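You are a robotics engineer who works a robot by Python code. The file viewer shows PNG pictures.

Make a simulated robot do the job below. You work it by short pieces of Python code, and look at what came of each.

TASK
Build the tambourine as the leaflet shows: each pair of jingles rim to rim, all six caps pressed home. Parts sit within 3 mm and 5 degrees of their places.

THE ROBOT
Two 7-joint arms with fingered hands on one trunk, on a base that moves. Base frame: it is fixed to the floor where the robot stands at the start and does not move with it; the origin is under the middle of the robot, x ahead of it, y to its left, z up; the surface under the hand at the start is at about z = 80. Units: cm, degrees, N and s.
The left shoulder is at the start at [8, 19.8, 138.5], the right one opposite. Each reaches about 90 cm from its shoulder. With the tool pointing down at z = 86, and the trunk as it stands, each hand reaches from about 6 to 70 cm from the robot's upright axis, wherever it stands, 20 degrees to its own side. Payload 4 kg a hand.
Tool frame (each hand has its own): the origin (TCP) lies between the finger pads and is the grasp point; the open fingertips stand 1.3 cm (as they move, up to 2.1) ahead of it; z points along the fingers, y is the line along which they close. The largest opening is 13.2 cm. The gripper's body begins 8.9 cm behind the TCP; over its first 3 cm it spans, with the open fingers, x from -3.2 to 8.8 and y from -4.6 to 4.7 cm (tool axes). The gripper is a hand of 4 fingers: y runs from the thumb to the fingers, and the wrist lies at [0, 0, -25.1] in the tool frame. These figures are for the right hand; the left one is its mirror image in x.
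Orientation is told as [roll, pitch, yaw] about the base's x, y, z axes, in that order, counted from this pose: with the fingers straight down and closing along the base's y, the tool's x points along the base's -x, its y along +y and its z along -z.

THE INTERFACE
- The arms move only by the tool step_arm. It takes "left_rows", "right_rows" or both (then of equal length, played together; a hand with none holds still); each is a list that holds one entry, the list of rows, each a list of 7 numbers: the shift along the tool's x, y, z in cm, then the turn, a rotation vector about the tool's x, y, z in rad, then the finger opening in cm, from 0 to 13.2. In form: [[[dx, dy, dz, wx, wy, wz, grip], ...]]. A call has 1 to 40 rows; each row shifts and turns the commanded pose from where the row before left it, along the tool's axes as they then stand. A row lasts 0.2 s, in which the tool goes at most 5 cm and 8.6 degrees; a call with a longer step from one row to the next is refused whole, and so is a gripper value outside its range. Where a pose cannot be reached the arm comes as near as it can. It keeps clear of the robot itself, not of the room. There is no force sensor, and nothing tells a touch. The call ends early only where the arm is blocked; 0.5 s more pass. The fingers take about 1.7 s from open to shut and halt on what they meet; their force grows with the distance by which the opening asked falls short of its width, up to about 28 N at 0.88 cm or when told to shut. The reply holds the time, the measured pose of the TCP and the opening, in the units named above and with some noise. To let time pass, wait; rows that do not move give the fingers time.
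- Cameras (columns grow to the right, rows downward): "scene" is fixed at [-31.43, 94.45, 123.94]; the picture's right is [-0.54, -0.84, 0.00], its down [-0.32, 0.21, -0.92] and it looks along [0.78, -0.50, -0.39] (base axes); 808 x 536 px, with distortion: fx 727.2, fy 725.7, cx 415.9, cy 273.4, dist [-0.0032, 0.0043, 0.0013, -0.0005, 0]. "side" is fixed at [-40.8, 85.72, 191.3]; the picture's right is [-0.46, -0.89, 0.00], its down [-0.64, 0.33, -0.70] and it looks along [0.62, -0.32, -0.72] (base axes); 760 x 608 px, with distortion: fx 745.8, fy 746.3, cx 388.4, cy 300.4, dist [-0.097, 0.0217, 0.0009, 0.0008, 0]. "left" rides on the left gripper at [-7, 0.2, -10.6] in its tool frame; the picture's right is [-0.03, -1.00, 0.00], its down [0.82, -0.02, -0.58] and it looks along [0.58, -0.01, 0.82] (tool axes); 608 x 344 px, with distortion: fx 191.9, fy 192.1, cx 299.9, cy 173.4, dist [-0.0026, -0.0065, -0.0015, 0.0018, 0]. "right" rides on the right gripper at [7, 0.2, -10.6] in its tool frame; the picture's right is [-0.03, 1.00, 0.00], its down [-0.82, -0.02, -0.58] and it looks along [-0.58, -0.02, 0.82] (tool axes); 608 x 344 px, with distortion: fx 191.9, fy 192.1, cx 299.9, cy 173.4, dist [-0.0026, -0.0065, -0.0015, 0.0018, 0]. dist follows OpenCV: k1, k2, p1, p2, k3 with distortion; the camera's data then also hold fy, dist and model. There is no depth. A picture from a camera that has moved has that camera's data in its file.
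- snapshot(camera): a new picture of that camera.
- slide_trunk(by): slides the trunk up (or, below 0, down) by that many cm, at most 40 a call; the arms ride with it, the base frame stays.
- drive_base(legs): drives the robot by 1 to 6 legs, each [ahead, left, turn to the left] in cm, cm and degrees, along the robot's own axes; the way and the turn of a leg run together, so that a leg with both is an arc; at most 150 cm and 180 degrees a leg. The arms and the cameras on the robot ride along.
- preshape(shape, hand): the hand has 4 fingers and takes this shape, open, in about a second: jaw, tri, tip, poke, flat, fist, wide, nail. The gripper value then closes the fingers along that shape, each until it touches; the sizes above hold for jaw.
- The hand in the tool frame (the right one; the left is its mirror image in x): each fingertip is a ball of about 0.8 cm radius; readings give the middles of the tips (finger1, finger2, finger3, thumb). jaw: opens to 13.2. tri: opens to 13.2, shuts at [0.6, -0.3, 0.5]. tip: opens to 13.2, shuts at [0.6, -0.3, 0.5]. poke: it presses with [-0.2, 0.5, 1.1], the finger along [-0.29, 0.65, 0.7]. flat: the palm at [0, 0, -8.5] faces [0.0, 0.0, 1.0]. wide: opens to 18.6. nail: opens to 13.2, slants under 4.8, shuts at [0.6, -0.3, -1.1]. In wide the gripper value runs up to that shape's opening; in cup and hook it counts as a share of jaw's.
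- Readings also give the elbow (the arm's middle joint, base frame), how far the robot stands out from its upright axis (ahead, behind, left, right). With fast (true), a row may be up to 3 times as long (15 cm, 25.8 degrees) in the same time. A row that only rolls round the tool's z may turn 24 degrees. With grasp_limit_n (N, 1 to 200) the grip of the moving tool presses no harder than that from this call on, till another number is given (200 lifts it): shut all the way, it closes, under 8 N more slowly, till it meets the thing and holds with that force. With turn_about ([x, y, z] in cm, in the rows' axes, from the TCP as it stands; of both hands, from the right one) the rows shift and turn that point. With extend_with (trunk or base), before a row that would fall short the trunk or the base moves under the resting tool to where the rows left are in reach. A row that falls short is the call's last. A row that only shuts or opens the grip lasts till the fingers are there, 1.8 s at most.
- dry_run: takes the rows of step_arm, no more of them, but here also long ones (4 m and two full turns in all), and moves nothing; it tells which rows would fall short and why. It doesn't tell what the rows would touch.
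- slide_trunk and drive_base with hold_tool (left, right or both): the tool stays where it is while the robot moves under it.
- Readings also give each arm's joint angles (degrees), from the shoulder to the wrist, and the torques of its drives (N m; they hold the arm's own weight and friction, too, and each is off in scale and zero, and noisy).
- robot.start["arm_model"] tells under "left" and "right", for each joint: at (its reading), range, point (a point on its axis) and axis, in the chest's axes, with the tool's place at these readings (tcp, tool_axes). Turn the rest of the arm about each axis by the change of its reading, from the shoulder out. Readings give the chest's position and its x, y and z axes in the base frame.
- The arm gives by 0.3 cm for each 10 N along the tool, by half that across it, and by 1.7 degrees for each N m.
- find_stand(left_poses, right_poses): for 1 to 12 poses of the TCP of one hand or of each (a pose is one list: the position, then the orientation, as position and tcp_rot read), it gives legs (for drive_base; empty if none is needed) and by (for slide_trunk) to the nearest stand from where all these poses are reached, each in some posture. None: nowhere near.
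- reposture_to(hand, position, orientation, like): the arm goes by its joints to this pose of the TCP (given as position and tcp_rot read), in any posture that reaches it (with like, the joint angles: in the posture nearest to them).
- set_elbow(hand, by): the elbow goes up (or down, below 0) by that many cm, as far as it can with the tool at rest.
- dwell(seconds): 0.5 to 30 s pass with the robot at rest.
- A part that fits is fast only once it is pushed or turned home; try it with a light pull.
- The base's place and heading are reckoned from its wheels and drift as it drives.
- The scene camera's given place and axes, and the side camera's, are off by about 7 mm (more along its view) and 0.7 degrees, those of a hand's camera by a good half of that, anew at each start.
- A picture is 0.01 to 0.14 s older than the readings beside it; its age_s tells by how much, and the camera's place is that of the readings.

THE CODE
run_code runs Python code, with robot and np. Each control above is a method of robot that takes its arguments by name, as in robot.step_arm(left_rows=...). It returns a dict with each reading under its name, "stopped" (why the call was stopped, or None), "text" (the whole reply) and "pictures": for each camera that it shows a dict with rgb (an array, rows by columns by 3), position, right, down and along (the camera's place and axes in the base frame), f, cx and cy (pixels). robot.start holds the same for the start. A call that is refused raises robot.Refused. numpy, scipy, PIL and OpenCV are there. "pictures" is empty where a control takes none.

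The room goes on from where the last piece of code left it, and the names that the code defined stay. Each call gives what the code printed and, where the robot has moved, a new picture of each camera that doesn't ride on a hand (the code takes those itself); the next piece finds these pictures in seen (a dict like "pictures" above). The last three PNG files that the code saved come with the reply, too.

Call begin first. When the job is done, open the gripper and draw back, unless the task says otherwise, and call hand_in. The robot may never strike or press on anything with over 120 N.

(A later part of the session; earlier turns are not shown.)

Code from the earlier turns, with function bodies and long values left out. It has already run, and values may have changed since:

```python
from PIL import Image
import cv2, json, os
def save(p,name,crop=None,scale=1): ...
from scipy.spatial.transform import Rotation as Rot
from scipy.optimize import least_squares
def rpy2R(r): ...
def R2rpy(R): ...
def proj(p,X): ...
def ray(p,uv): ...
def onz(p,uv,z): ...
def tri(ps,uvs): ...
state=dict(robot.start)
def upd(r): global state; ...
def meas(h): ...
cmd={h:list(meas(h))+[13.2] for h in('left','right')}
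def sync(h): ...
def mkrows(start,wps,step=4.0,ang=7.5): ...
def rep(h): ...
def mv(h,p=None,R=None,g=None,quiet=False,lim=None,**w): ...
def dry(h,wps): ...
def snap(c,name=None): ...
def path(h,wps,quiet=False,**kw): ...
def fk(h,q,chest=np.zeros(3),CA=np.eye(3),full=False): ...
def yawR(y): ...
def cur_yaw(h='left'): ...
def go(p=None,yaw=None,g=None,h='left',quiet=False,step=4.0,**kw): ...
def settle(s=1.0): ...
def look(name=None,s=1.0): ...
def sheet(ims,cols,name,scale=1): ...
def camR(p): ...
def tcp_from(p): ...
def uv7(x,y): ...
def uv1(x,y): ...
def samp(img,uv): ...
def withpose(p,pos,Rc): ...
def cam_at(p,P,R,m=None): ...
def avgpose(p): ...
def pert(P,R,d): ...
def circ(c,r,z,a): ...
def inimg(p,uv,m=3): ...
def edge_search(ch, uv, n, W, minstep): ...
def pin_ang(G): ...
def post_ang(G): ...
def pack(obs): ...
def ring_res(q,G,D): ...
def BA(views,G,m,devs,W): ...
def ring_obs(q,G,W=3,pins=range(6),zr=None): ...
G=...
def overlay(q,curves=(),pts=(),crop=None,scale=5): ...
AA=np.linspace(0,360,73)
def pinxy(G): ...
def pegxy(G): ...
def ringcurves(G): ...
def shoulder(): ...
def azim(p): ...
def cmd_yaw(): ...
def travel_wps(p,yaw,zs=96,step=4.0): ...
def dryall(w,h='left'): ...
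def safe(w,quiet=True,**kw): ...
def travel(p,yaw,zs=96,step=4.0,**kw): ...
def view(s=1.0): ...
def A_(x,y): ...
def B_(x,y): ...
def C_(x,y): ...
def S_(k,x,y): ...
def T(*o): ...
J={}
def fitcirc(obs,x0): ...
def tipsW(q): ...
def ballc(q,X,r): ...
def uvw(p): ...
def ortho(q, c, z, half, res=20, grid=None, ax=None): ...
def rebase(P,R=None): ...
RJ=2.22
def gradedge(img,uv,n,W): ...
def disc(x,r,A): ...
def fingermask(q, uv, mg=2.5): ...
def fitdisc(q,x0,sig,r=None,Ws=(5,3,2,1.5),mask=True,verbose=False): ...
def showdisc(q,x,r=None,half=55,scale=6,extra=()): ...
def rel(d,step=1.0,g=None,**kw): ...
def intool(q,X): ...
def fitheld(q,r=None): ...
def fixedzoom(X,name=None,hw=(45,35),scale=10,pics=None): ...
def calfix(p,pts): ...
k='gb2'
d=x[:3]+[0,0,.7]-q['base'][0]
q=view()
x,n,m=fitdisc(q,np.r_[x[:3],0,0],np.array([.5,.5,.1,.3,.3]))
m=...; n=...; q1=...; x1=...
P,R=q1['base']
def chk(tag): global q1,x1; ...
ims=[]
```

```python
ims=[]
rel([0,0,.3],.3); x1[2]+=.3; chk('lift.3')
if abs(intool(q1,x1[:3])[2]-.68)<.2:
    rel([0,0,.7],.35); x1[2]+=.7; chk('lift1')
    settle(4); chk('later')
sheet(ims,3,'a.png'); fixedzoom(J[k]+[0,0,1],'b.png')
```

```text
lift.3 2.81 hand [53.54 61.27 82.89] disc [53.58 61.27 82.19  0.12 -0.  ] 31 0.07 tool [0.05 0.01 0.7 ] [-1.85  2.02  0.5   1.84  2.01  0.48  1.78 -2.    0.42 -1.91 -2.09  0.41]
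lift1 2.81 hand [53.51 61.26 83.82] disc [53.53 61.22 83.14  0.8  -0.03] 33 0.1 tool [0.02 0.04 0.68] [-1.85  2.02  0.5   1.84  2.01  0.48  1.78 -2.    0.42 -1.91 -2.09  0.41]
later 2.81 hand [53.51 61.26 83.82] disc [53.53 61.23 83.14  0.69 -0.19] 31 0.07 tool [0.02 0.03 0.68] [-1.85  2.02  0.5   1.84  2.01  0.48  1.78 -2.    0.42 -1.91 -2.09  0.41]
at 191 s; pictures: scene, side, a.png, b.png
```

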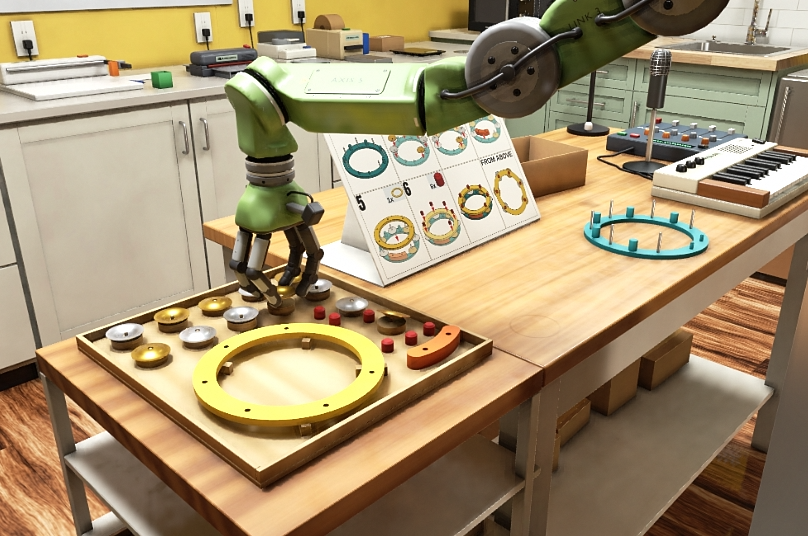

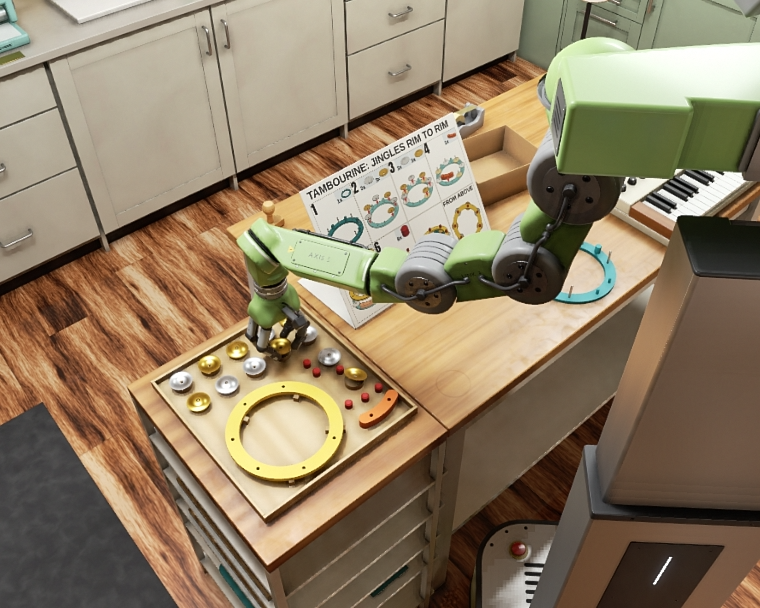

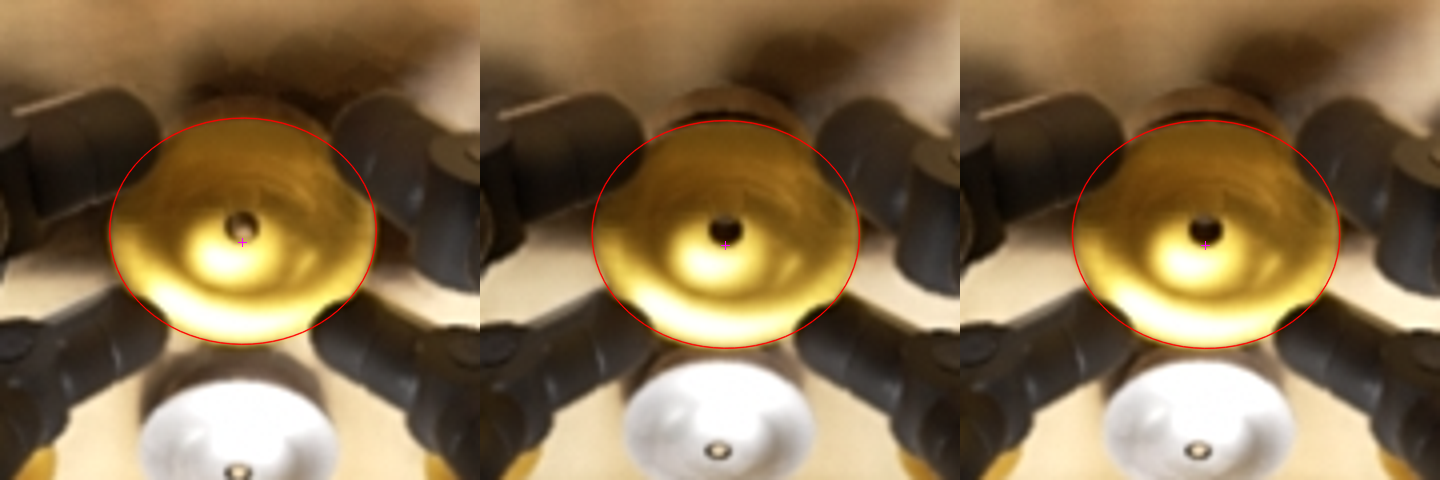

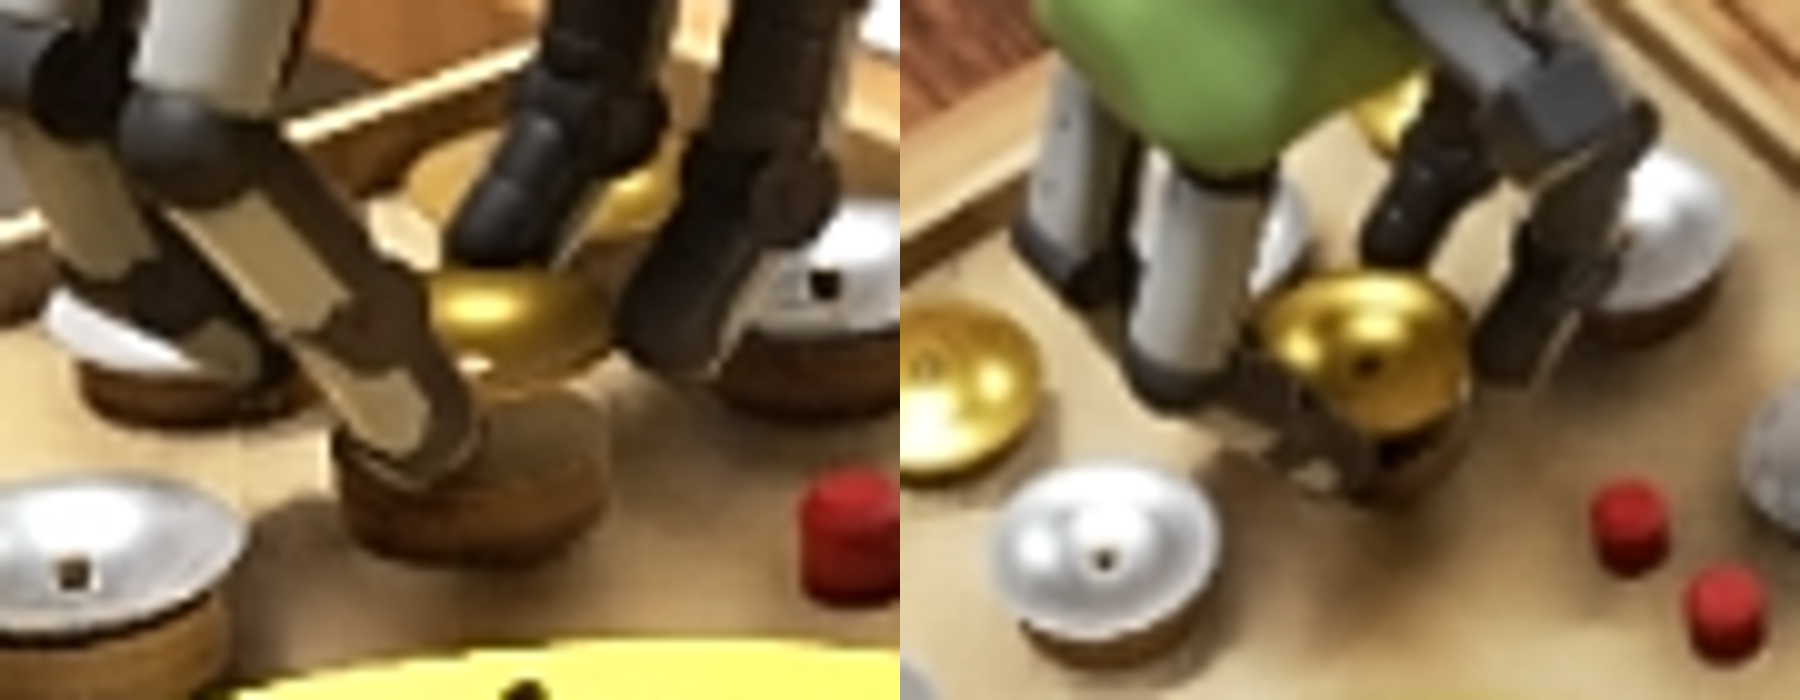

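```python
def fingermask_full(q,uv,mg=2.0):
    P,R=q['base']; ok=np.ones(len(uv),bool)
    for t in q['tips']:
        sy=np.sign(t[1]); kn=np.array([t[0],sy*(abs(t[1])*.55+3.3),-4.3]); rt=np.array([t[0],sy*3.0,-8.7])
        for a,b,r0,r1 in((t,kn,.8,1.1),(kn,rt,1.1,1.1)):
            for s in np.linspace(0,1,12):
                X=P+R@(a+(b-a)*s); d=(X-q['position'])@q['along']
                ok&=np.linalg.norm(uv-proj(q,X)[0],axis=1)>(r0+(r1-r0)*s)*q['f']/d*1.1+mg
    return ok
def fitring(q,G,Ws=(4,2.5,1.5),pins=range(6),zr=None,sig=(1,1,2),verbose=False,obsf=None):
    P,R=q['base']; x=np.zeros(6)
    def mk(x):
        g=dict(G); g['c']=G['c']+x[:2]; g['a']=G['a']+x[2]
        P2,R2=pert(P,R,np.r_[0,0,x[3],x[4],x[5],0]); q2=cam_at(q,P2,R2); q2['base']=(P2,R2); return q2,g
    for W in Ws:
        q2,g=mk(x); ob=(obsf or ring_obs)(q2,g,W,pins=pins,zr=zr)
        ok=fingermask_full(q2,np.array([o[3] for o in ob])); D=pack([o for o,k_ in zip(ob,ok) if k_])
        def f(y):
            a=ring_res(*mk(y),D)/.25
            return np.r_[np.sign(a)*np.sqrt(np.log1p(a*a)),y/np.r_[sig,.06,.08,.08]]
        s=least_squares(f,x); x=s.x
    q2,g=mk(x); sd_=np.sqrt(np.diag(np.linalg.inv(s.jac.T@s.jac)))
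    info=dict(x=x,sd=sd_,n={k:len(v[0]) for k,v in D.items()},mad=float(np.median(abs(ring_res(q2,g,D)))),D=D)
    if verbose: print('ring',x,'sd',sd_,info['n'],round(info['mad'],3))
    return q2,g,info
def showring(q,g,info,extra=(),crop=(100,0,508,260),scale=4):
    im=overlay(q,ringcurves(g)+list(extra),crop=crop,scale=scale)
    for k_,v in info['D'].items():
        for e in v[2]: cv2.circle(im,tuple(int(a) for a in (e+.5-crop[:2])*scale),2,(0,0,255) if k_!='pin' else (0,150,0),-1)
    return im
PYAW=[-126,-176,-226,-96,-146,-196]
def fitheld(q,z0=.68,r=None):
    P,R=q['base']; x,n,m=fitdisc(q,np.r_[P+R@[0,0,z0],0,0],np.array([.15,.15,.2,3,3]),r=r,Ws=(4,2.5,1.5)); return x,intool(q,x[:3]),n,m
i=1
rel([0,0,3],1.5)
travel([*pinxy(G)[i],86.2],PYAW[i],zs=91,step=3)
q=view(); rep('left')
q2,g,info=fitring(q,G,verbose=True); x,ht,n,m=fitheld(q2); print(x,ht,n,m,'pin-hole',pinxy(g)[i]-x[:2])
save(showring(q2,g,info,[disc(x,RJ,AA)]),'a.png')
```

```text
left t 198.7 p [47.4   4.83 86.28] rpy [0.1, 0.1, -176.3] err [-0.22 -0.31  0.08] rot [-0.09 -0.11 -0.3 ] grip 2.68 q [-7.9, -16.6, 61.9, 48.1, 37.6, -113.9, -9.9]
ring [ 0.05  0.01  0.15  0.05 -0.04  0.09] sd [0.01 0.01 0.04 0.02 0.05 0.04] {'Riw': 39, 'pin': 26, 'Roo': 37, 'Rio': 23} 0.068
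[47.62  4.89 85.41 -0.19 -3.95] [0.11 0.03 0.84] 36 0.07505488447581879 pin-hole [0.03 0.26]
at 199 s; pictures: scene, side, a.png
```

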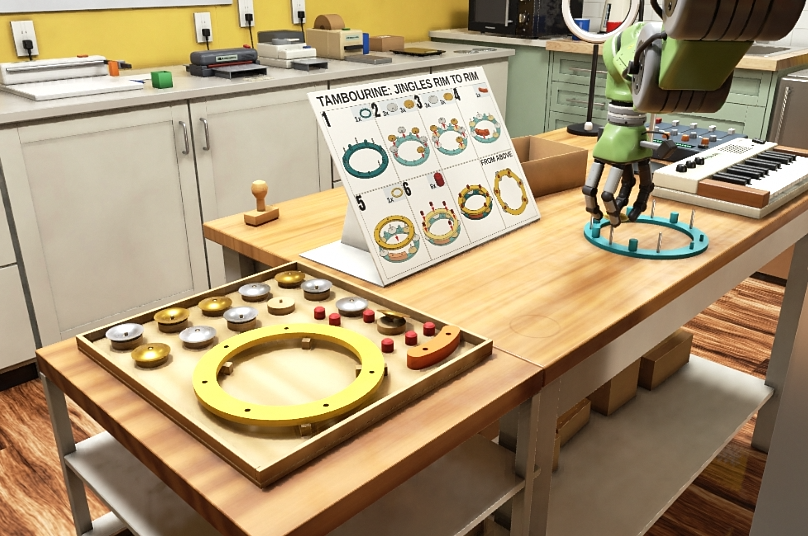

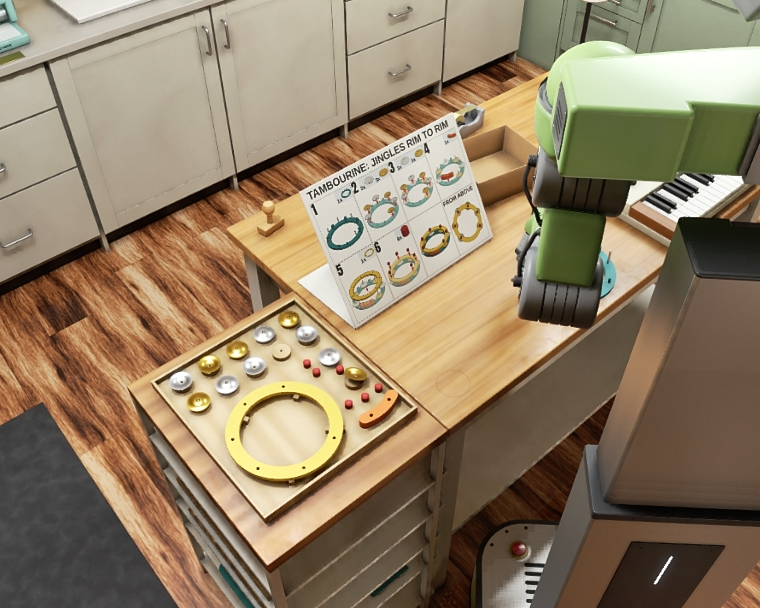

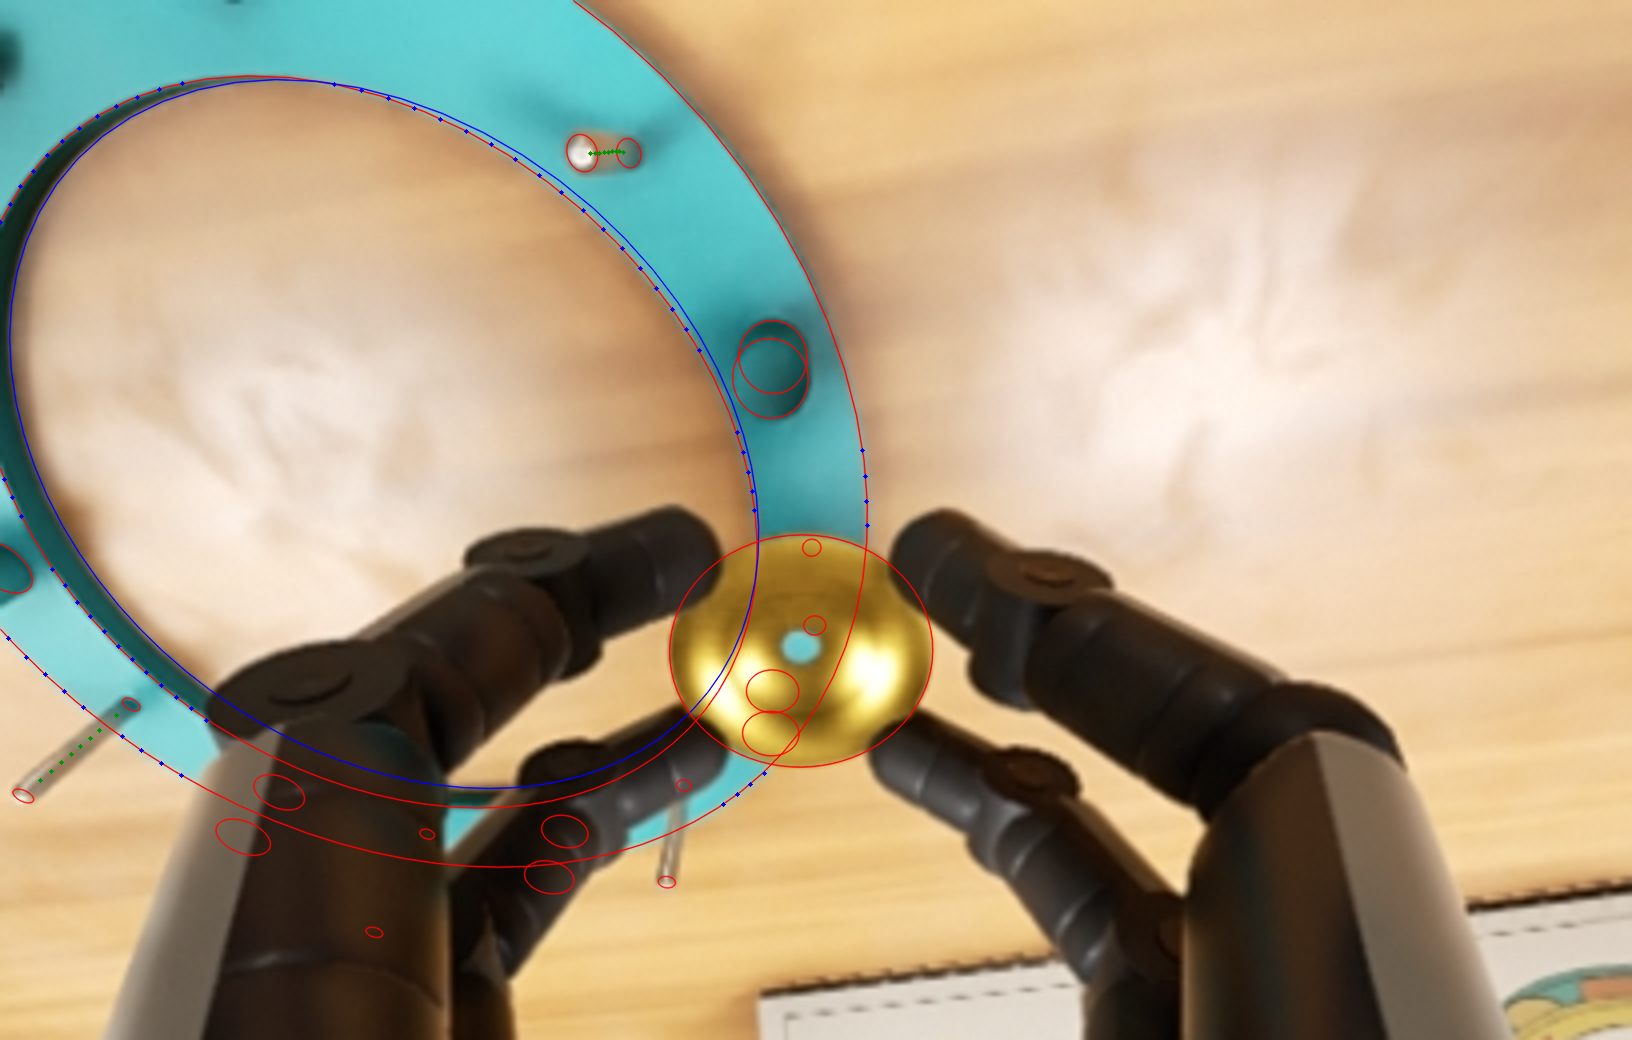

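```python
def holepos(x,dz): return x[:3]+Rot.from_rotvec(np.radians([x[3],x[4],0])).as_matrix()@np.array([0,0,dz])
def holecirc(x,dz): return disc(np.r_[holepos(x,dz),x[3:]],.31,AA)
def measure(i,dz,z0,s=1.0,G0=None):
    q=view(s); q2,g,info=fitring(q,G0 or G,pins=[j for j in range(6) if j!=i]); x,ht,n,m=fitheld(q2,z0); h=holepos(x,dz); d=pinxy(g)[i]-h[:2]
    print('grip',state['left_grip_width'],'hand',q2['base'][0],'held',ht,'tilt',x[3:],n,round(m,2),'| hole z',round(h[2],2),'pin-hole',d,'| ring',info['x'],round(info['mad'],2))
    im=showdisc(q2,x,half=50,scale=5,extra=[(holecirc(x,dz),1),(circ(pinxy(g)[i],.2,G['ztop'],AA),2)])
    return dict(q=q2,g=g,x=x,ht=ht,h=h,d=d,im=im,info=info)
d=pinxy(g)[i]-holepos(x,-.5)[:2]
rel([d[0],d[1],-.4],.4)
M=measure(i,-.5,.84); ims=[M['im']]
if np.linalg.norm(M['d'])>.04:
    rel([*M['d'],0]); M=measure(i,-.5,M['ht'][2]); ims.append(M['im'])
sheet(ims,3,'a.png',scale=1.5)
```

```text
grip 2.73 hand [47.59  5.29 85.91] held [0.12 0.03 0.88] tilt [ 0.1 -1.6] 33 0.07 | hole z 84.53 pin-hole [-0.07 -0.21] | ring [ 0.06 -0.07  0.18  0.13 -0.06  0.09] 0.06
grip 2.73 hand [47.52  5.31 85.96] held [0.12 0.02 0.88] tilt [-0.22 -1.77] 36 0.08 | hole z 84.58 pin-hole [ 0.01 -0.08] | ring [ 0.08  0.07  0.13 -0.01  0.    0.08] 0.06
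at 203 s; pictures: scene, side
```

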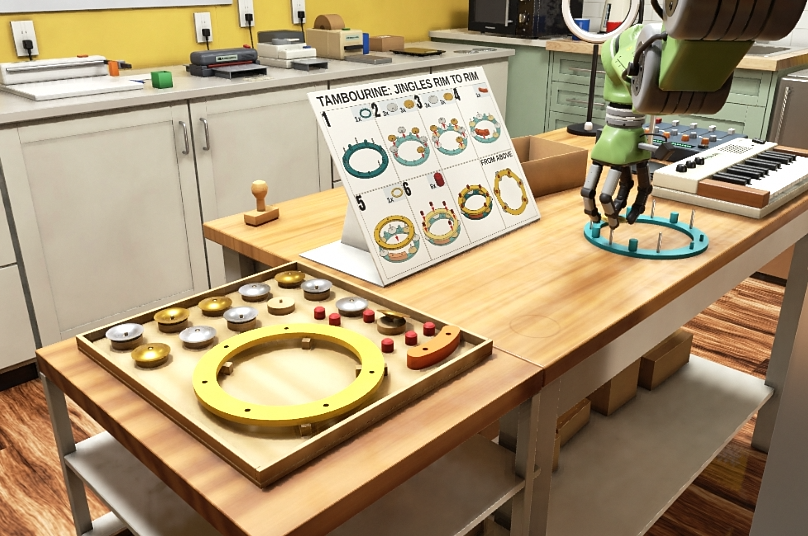

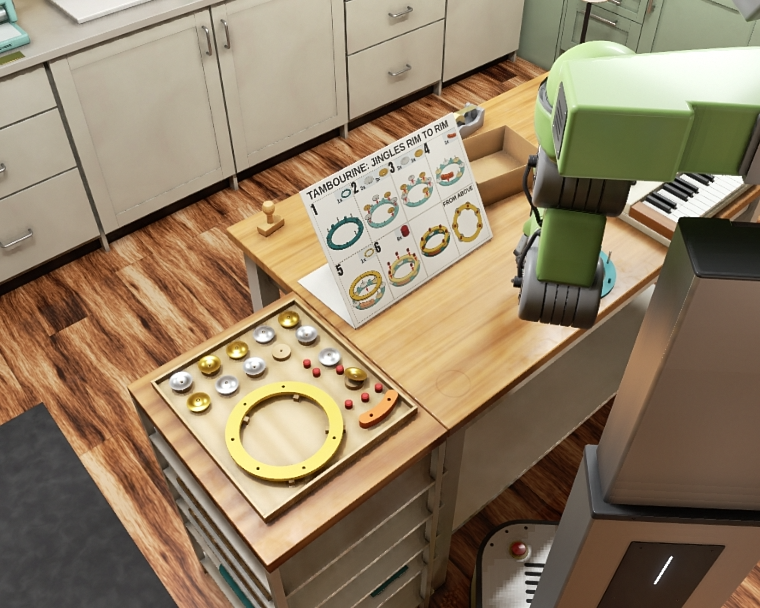

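```python
cr=(250,120,350,210)
a=np.array(Image.fromarray(q1['rgb']).crop(cr).resize((800,720),Image.BICUBIC)); b=np.array(Image.fromarray(M['q']['rgb']).crop(cr).resize((800,720),Image.BICUBIC))
for im in(a,b):
    im[::80,::3]=(255,0,0); im[::3,::80]=(255,0,0)
sheet([a,b],2,'a.png'); save(M['im'],'b.png',scale=1.6)
print(state['left_fingertips'])
```

```text
[[-1.81, 2.01, 0.45], [1.84, 2.03, 0.47], [1.73, -1.99, 0.54], [-1.87, -1.96, 0.47]]
at 203 s; pictures: a.png, b.png
```

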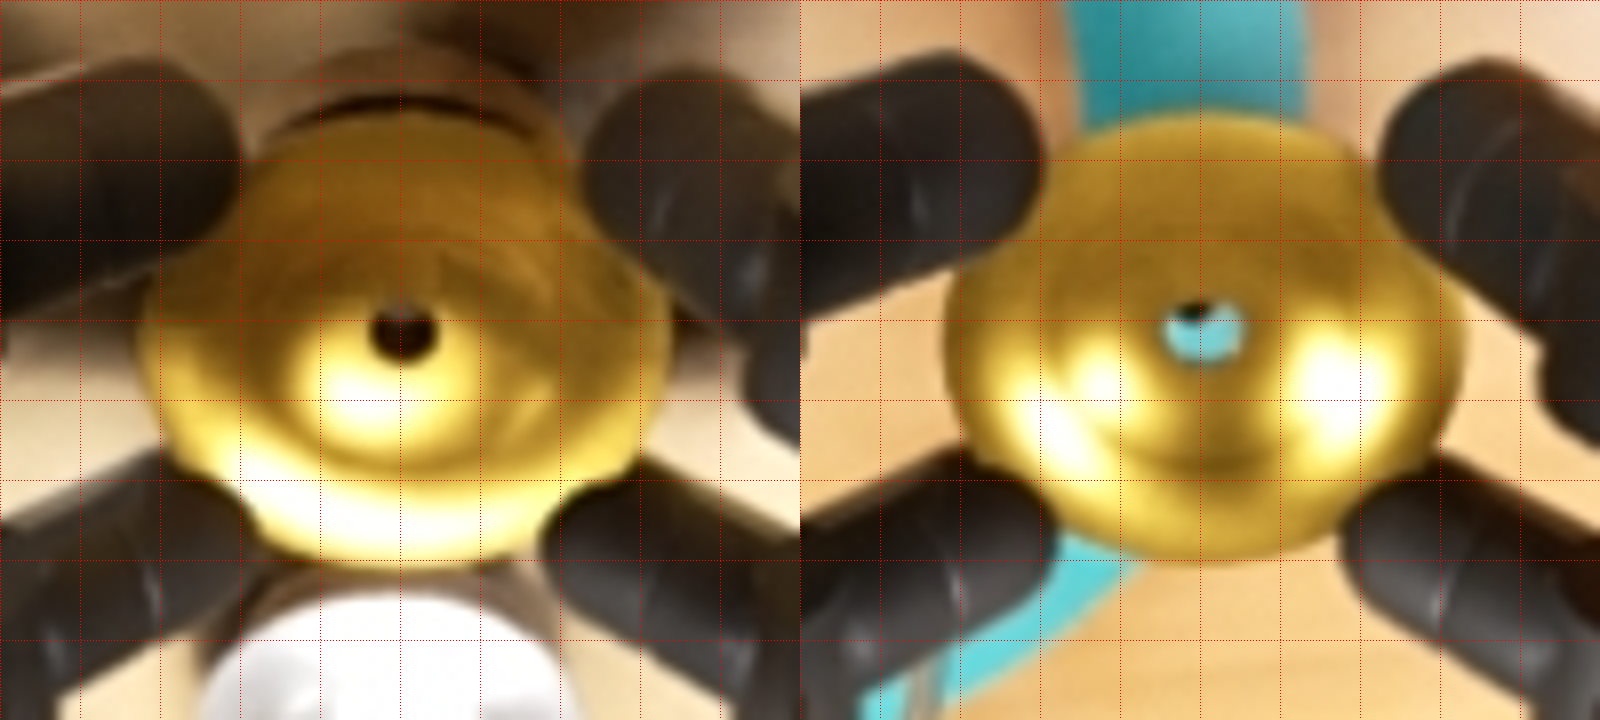

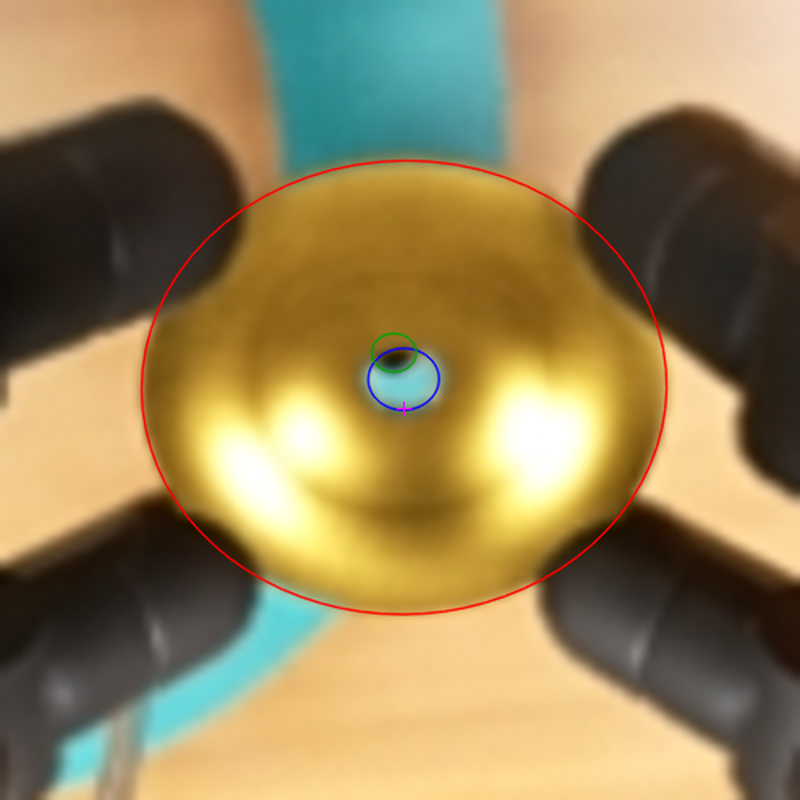

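```python
def fitheld(q,z0=.7,r=None,Ws=(4,2.5,1.5),sx=.02):
    P,R=q['base']; img=255*(q['rgb']/255.)**2.2; A=np.arange(0,360,4.)
    y=np.array([.02,0,z0,0,0,2.21]); y0=y.copy(); sig=np.array([sx,.15,.3,2.5,2.5,.03])
    def X(y): return np.r_[P+R@y[:3],y[3:5]]
    for W in Ws:
        uv=proj(q,disc(X(y),y[5],A)); T_=proj(q,disc(X(y),y[5],A+.5))-uv; T_/=np.linalg.norm(T_,axis=1,keepdims=True); n=np.stack([T_[:,1],-T_[:,0]],1)
        off,ok,b=gradedge(img,uv,n,W); e=uv+off[:,None]*n; ok&=fingermask(q,uv)
        def f(v):
            a=((proj(q,disc(X(v),v[5],A[ok]))-e[ok])*n[ok]).sum(1)/.3
            return np.r_[np.sign(a)*np.sqrt(np.log1p(a*a)),(v-y0)/sig]
        y=least_squares(f,y).x
    res=((proj(q,disc(X(y),y[5],A[ok]))-e[ok])*n[ok]).sum(1)
    return X(y),np.r_[y[:3],y[5]],int(ok.sum()),float(np.median(abs(res)))
print(fitheld(q1),fitheld(M['q']))
M=measure(i,-.5,.72,s=.5); ims=[M['im']]
rel([*M['d'],-.25],.25); M=measure(i,-.5,.72); ims.append(M['im'])
sheet(ims,2,'a.png',scale=1.5)
```

```text
(array([53.53, 61.22, 83.15,  0.72,  0.61]), array([0.02, 0.04, 0.67, 2.22]), 33, 0.05347353093309376) (array([47.55,  5.29, 85.26, -0.53, -1.16]), array([0.02, 0.02, 0.7 , 2.19]), 33, 0.059039887328876516)
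grip 2.75 hand [47.52  5.31 85.96] held [0.02 0.04 0.69 2.2 ] tilt [ 0.76 -1.88] 31 0.05 | hole z 84.76 pin-hole [ 0.11 -0.07] | ring [ 0.08  0.07  0.12 -0.01 -0.    0.07] 0.06
grip 2.74 hand [47.62  5.23 85.73] held [0.02 0.02 0.7  2.19] tilt [ 0.18 -2.4 ] 36 0.06 | hole z 84.53 pin-hole [-0.01 -0.04] | ring [ 0.06  0.03  0.1   0.02 -0.    0.09] 0.06
at 205 s; pictures: scene, side, a.png
```

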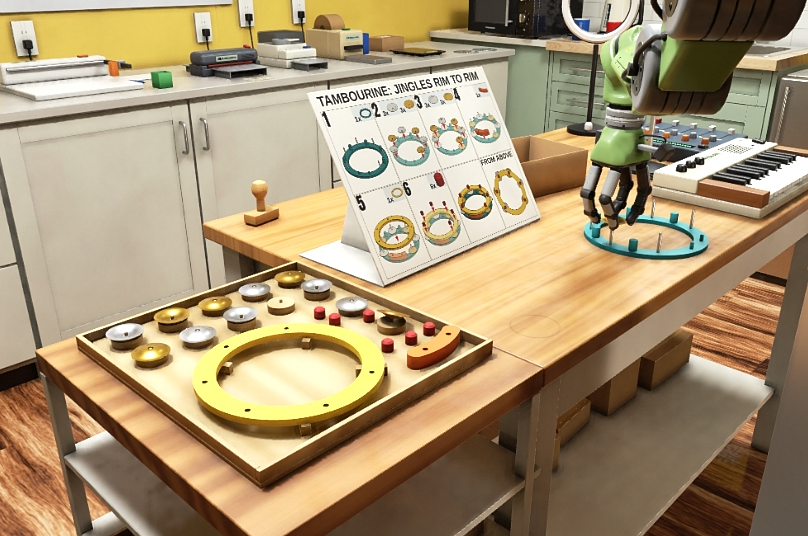

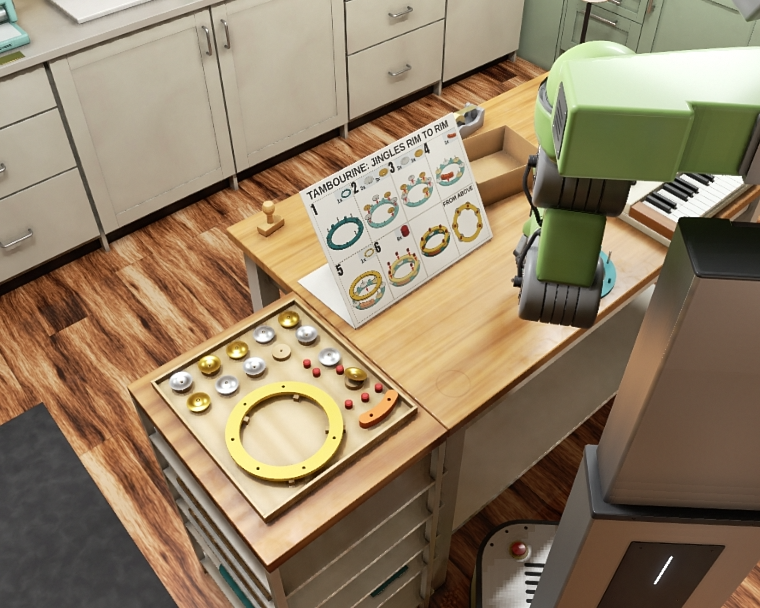

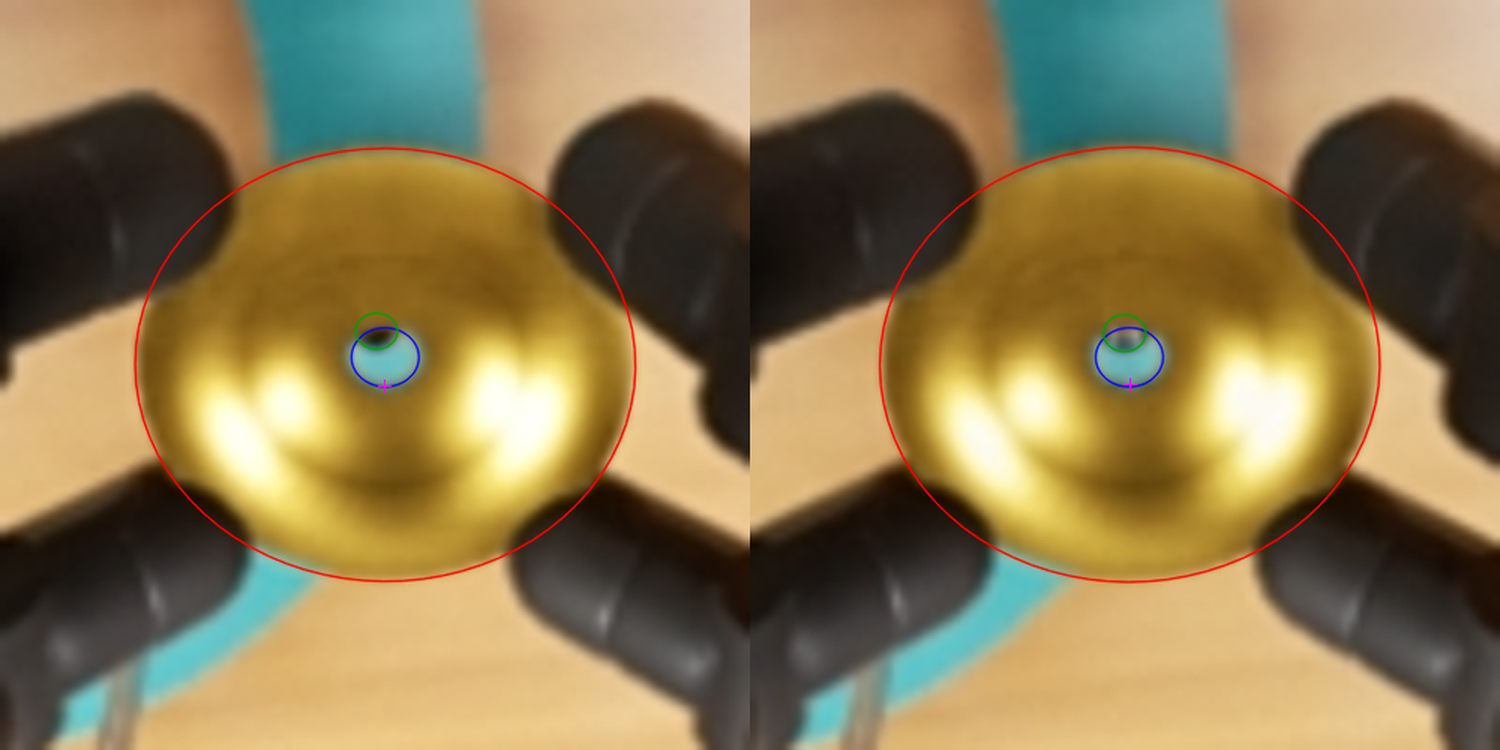

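```python
ims=[]
rel([*(M['d']*.7),-.3],.15); M=measure(i,-.5,.7); ims.append(M['im'])
if np.linalg.norm(M['d'])<.09:
    rel([*(M['d']*.5),-.45],.15); M=measure(i,-.5,.7); ims.append(M['im'])
sheet(ims,2,'a.png',scale=1.5)
```

```text
grip 2.75 hand [47.64  4.97 85.46] held [0.02 0.02 0.72 2.2 ] tilt [-0.22 -2.11] 37 0.09 | hole z 84.25 pin-hole [-0.04  0.1 ] | ring [ 0.06 -0.09  0.18  0.03 -0.01  0.1 ] 0.07
at 207 s; pictures: scene, side, a.png
```

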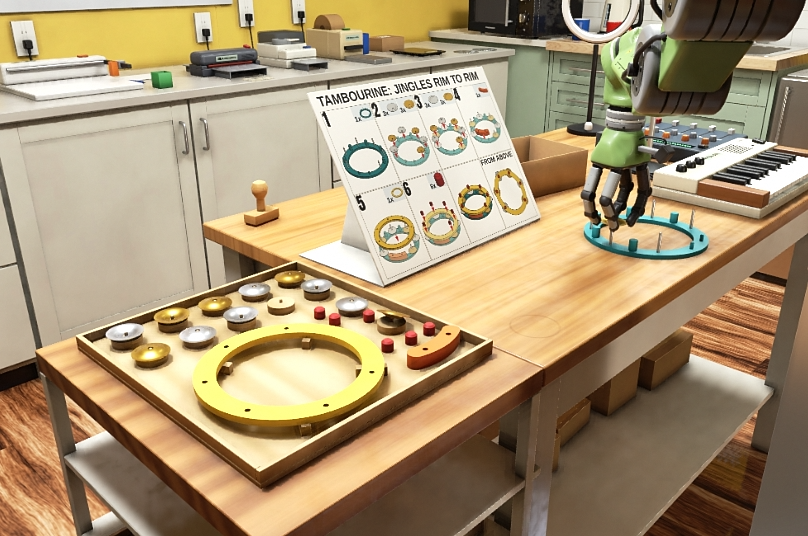

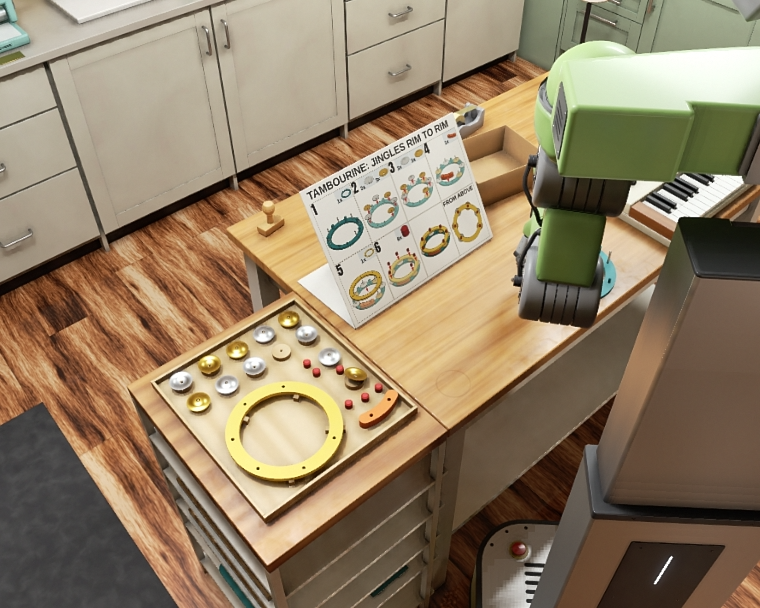

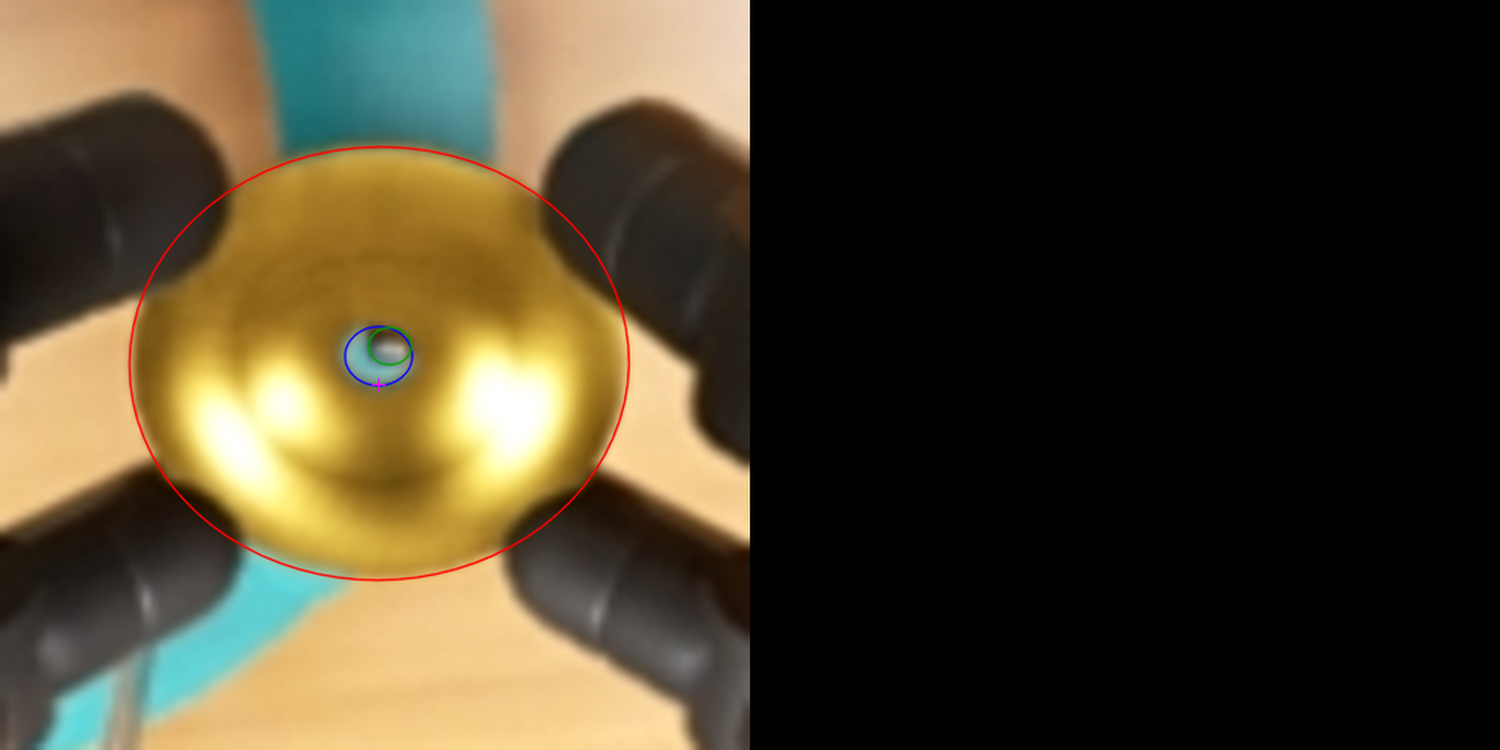

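```python
ims=[]
rel([*(M['d']*.6),-.05],.15); M=measure(i,-.5,.7); ims.append(M['im'])
if np.linalg.norm(M['d'])<.09:
    rel([*(M['d']*.5),-.45],.15); M=measure(i,-.5,.7); ims.append(M['im'])
sheet(ims,2,'a.png',scale=1.5)
```

```text
grip 2.75 hand [47.48  5.13 85.4 ] held [0.02 0.04 0.71 2.19] tilt [ 0.18 -2.48] 36 0.05 | hole z 84.19 pin-hole [0.02 0.02] | ring [-0.04 -0.02  0.14  0.09 -0.03  0.05] 0.07
grip 2.6 hand [47.46  5.21 85.01] held [0.02 0.06 0.63 2.19] tilt [ 0.05 -0.69] 12 0.06 | hole z 83.87 pin-hole [0.05 0.01] | ring [-0.04  0.03  0.19  0.08 -0.07  0.03] 0.06
at 211 s; pictures: scene, side, a.png
```

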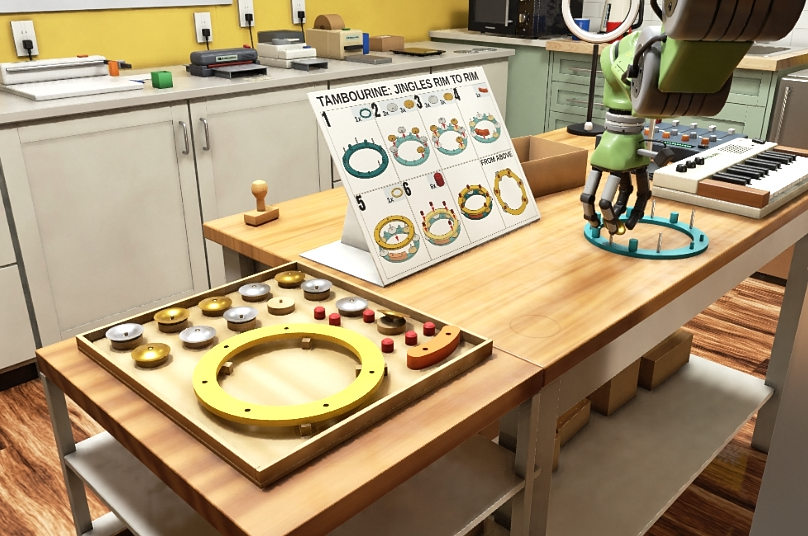

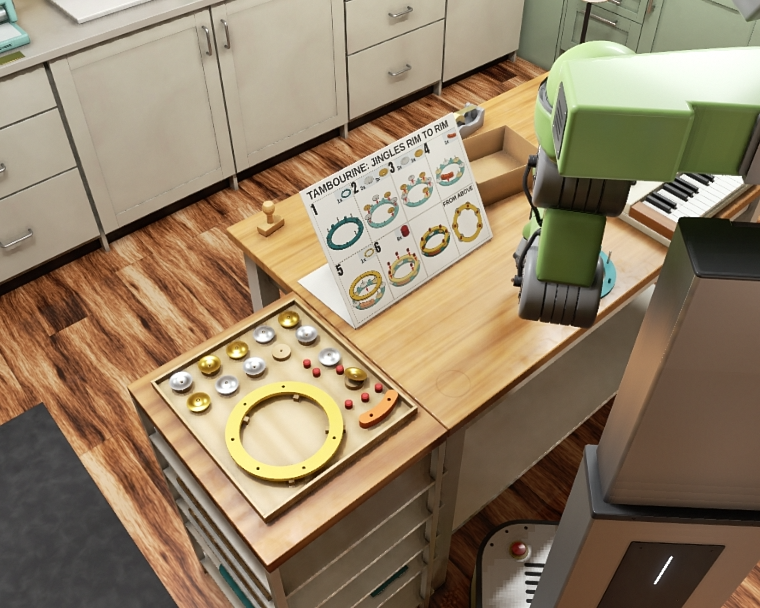

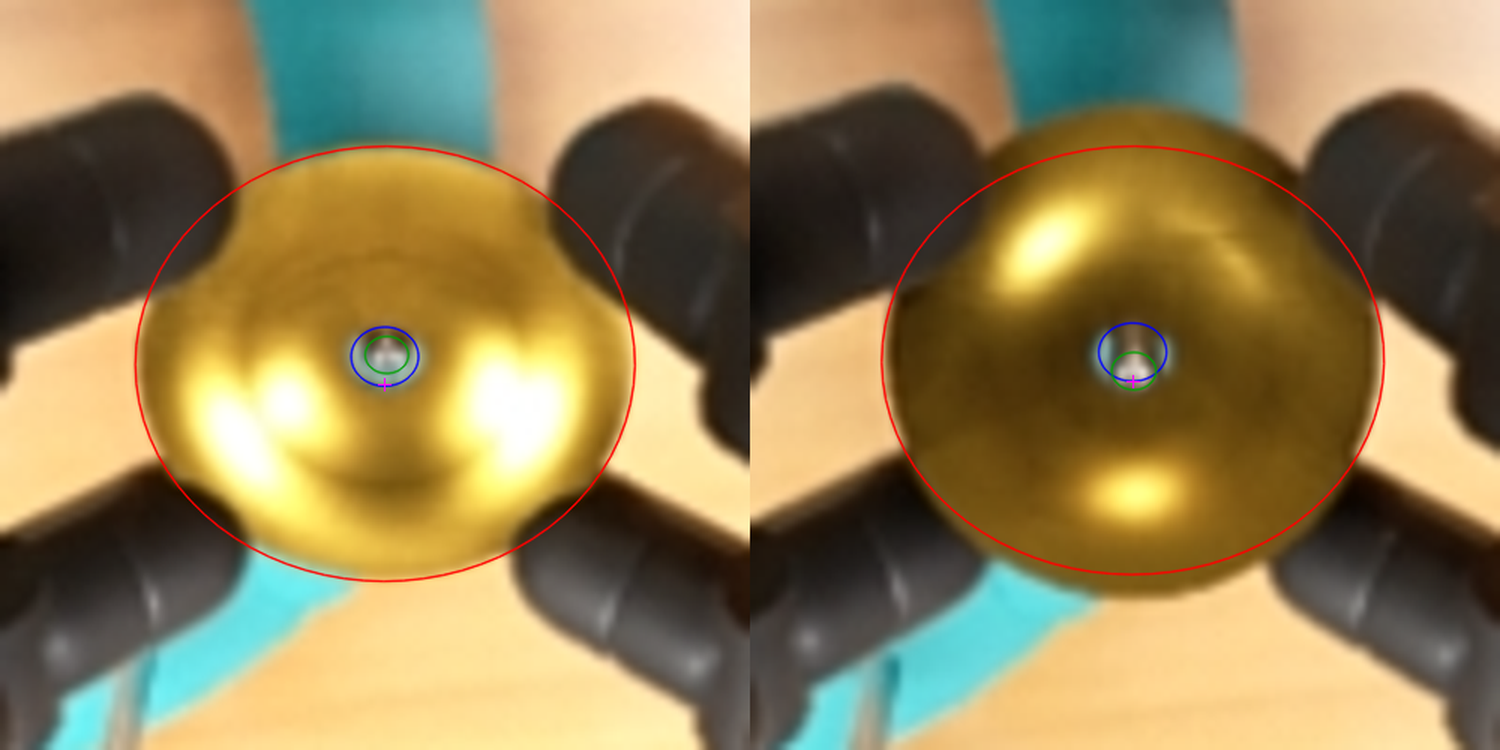

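```python
q2=M['q'];P,R=q2['base']
for t0 in(-25,):
    x,n,m=fitdisc(q2,np.r_[P+R@[0,0,.7],0,t0],np.array([.3,.3,.4,10,10]),r=2.19,Ws=(5,3,2,1.5),mask=True); print(x,n,m,intool(q2,x[:3]),holepos(x,-.5),pinxy(M['g'])[i])
a=showdisc(q2,x,r=2.19,half=45,scale=9,extra=[(holecirc(x,-.5),1),(circ(pinxy(M['g'])[i],.2,G['ztop'],AA),2)])
u=proj(q2,x[:3])[0].astype(int); b=overlay(q2,crop=(u[0]-15,u[1]-15,u[0]+15,u[1]+15),scale=27)
sheet([a,b],2,'a.png')
save(fixedzoom(np.r_[pinxy(G)[i],84],hw=(35,30),scale=12)[0],'b.png')
print(state['left_fingertips'])
```

```text
[ 47.31   5.15  84.23   0.23 -30.23] 39 0.06220004496577921 [-0.16  0.05  0.77] [47.56  5.15 83.8 ] [47.54  5.17]
[[-1.77, 2.04, 0.53], [1.81, 2.13, 0.48], [1.79, -2.01, 0.53], [-1.88, -2.15, 0.44]]
at 211 s; pictures: a.png, b.png
```

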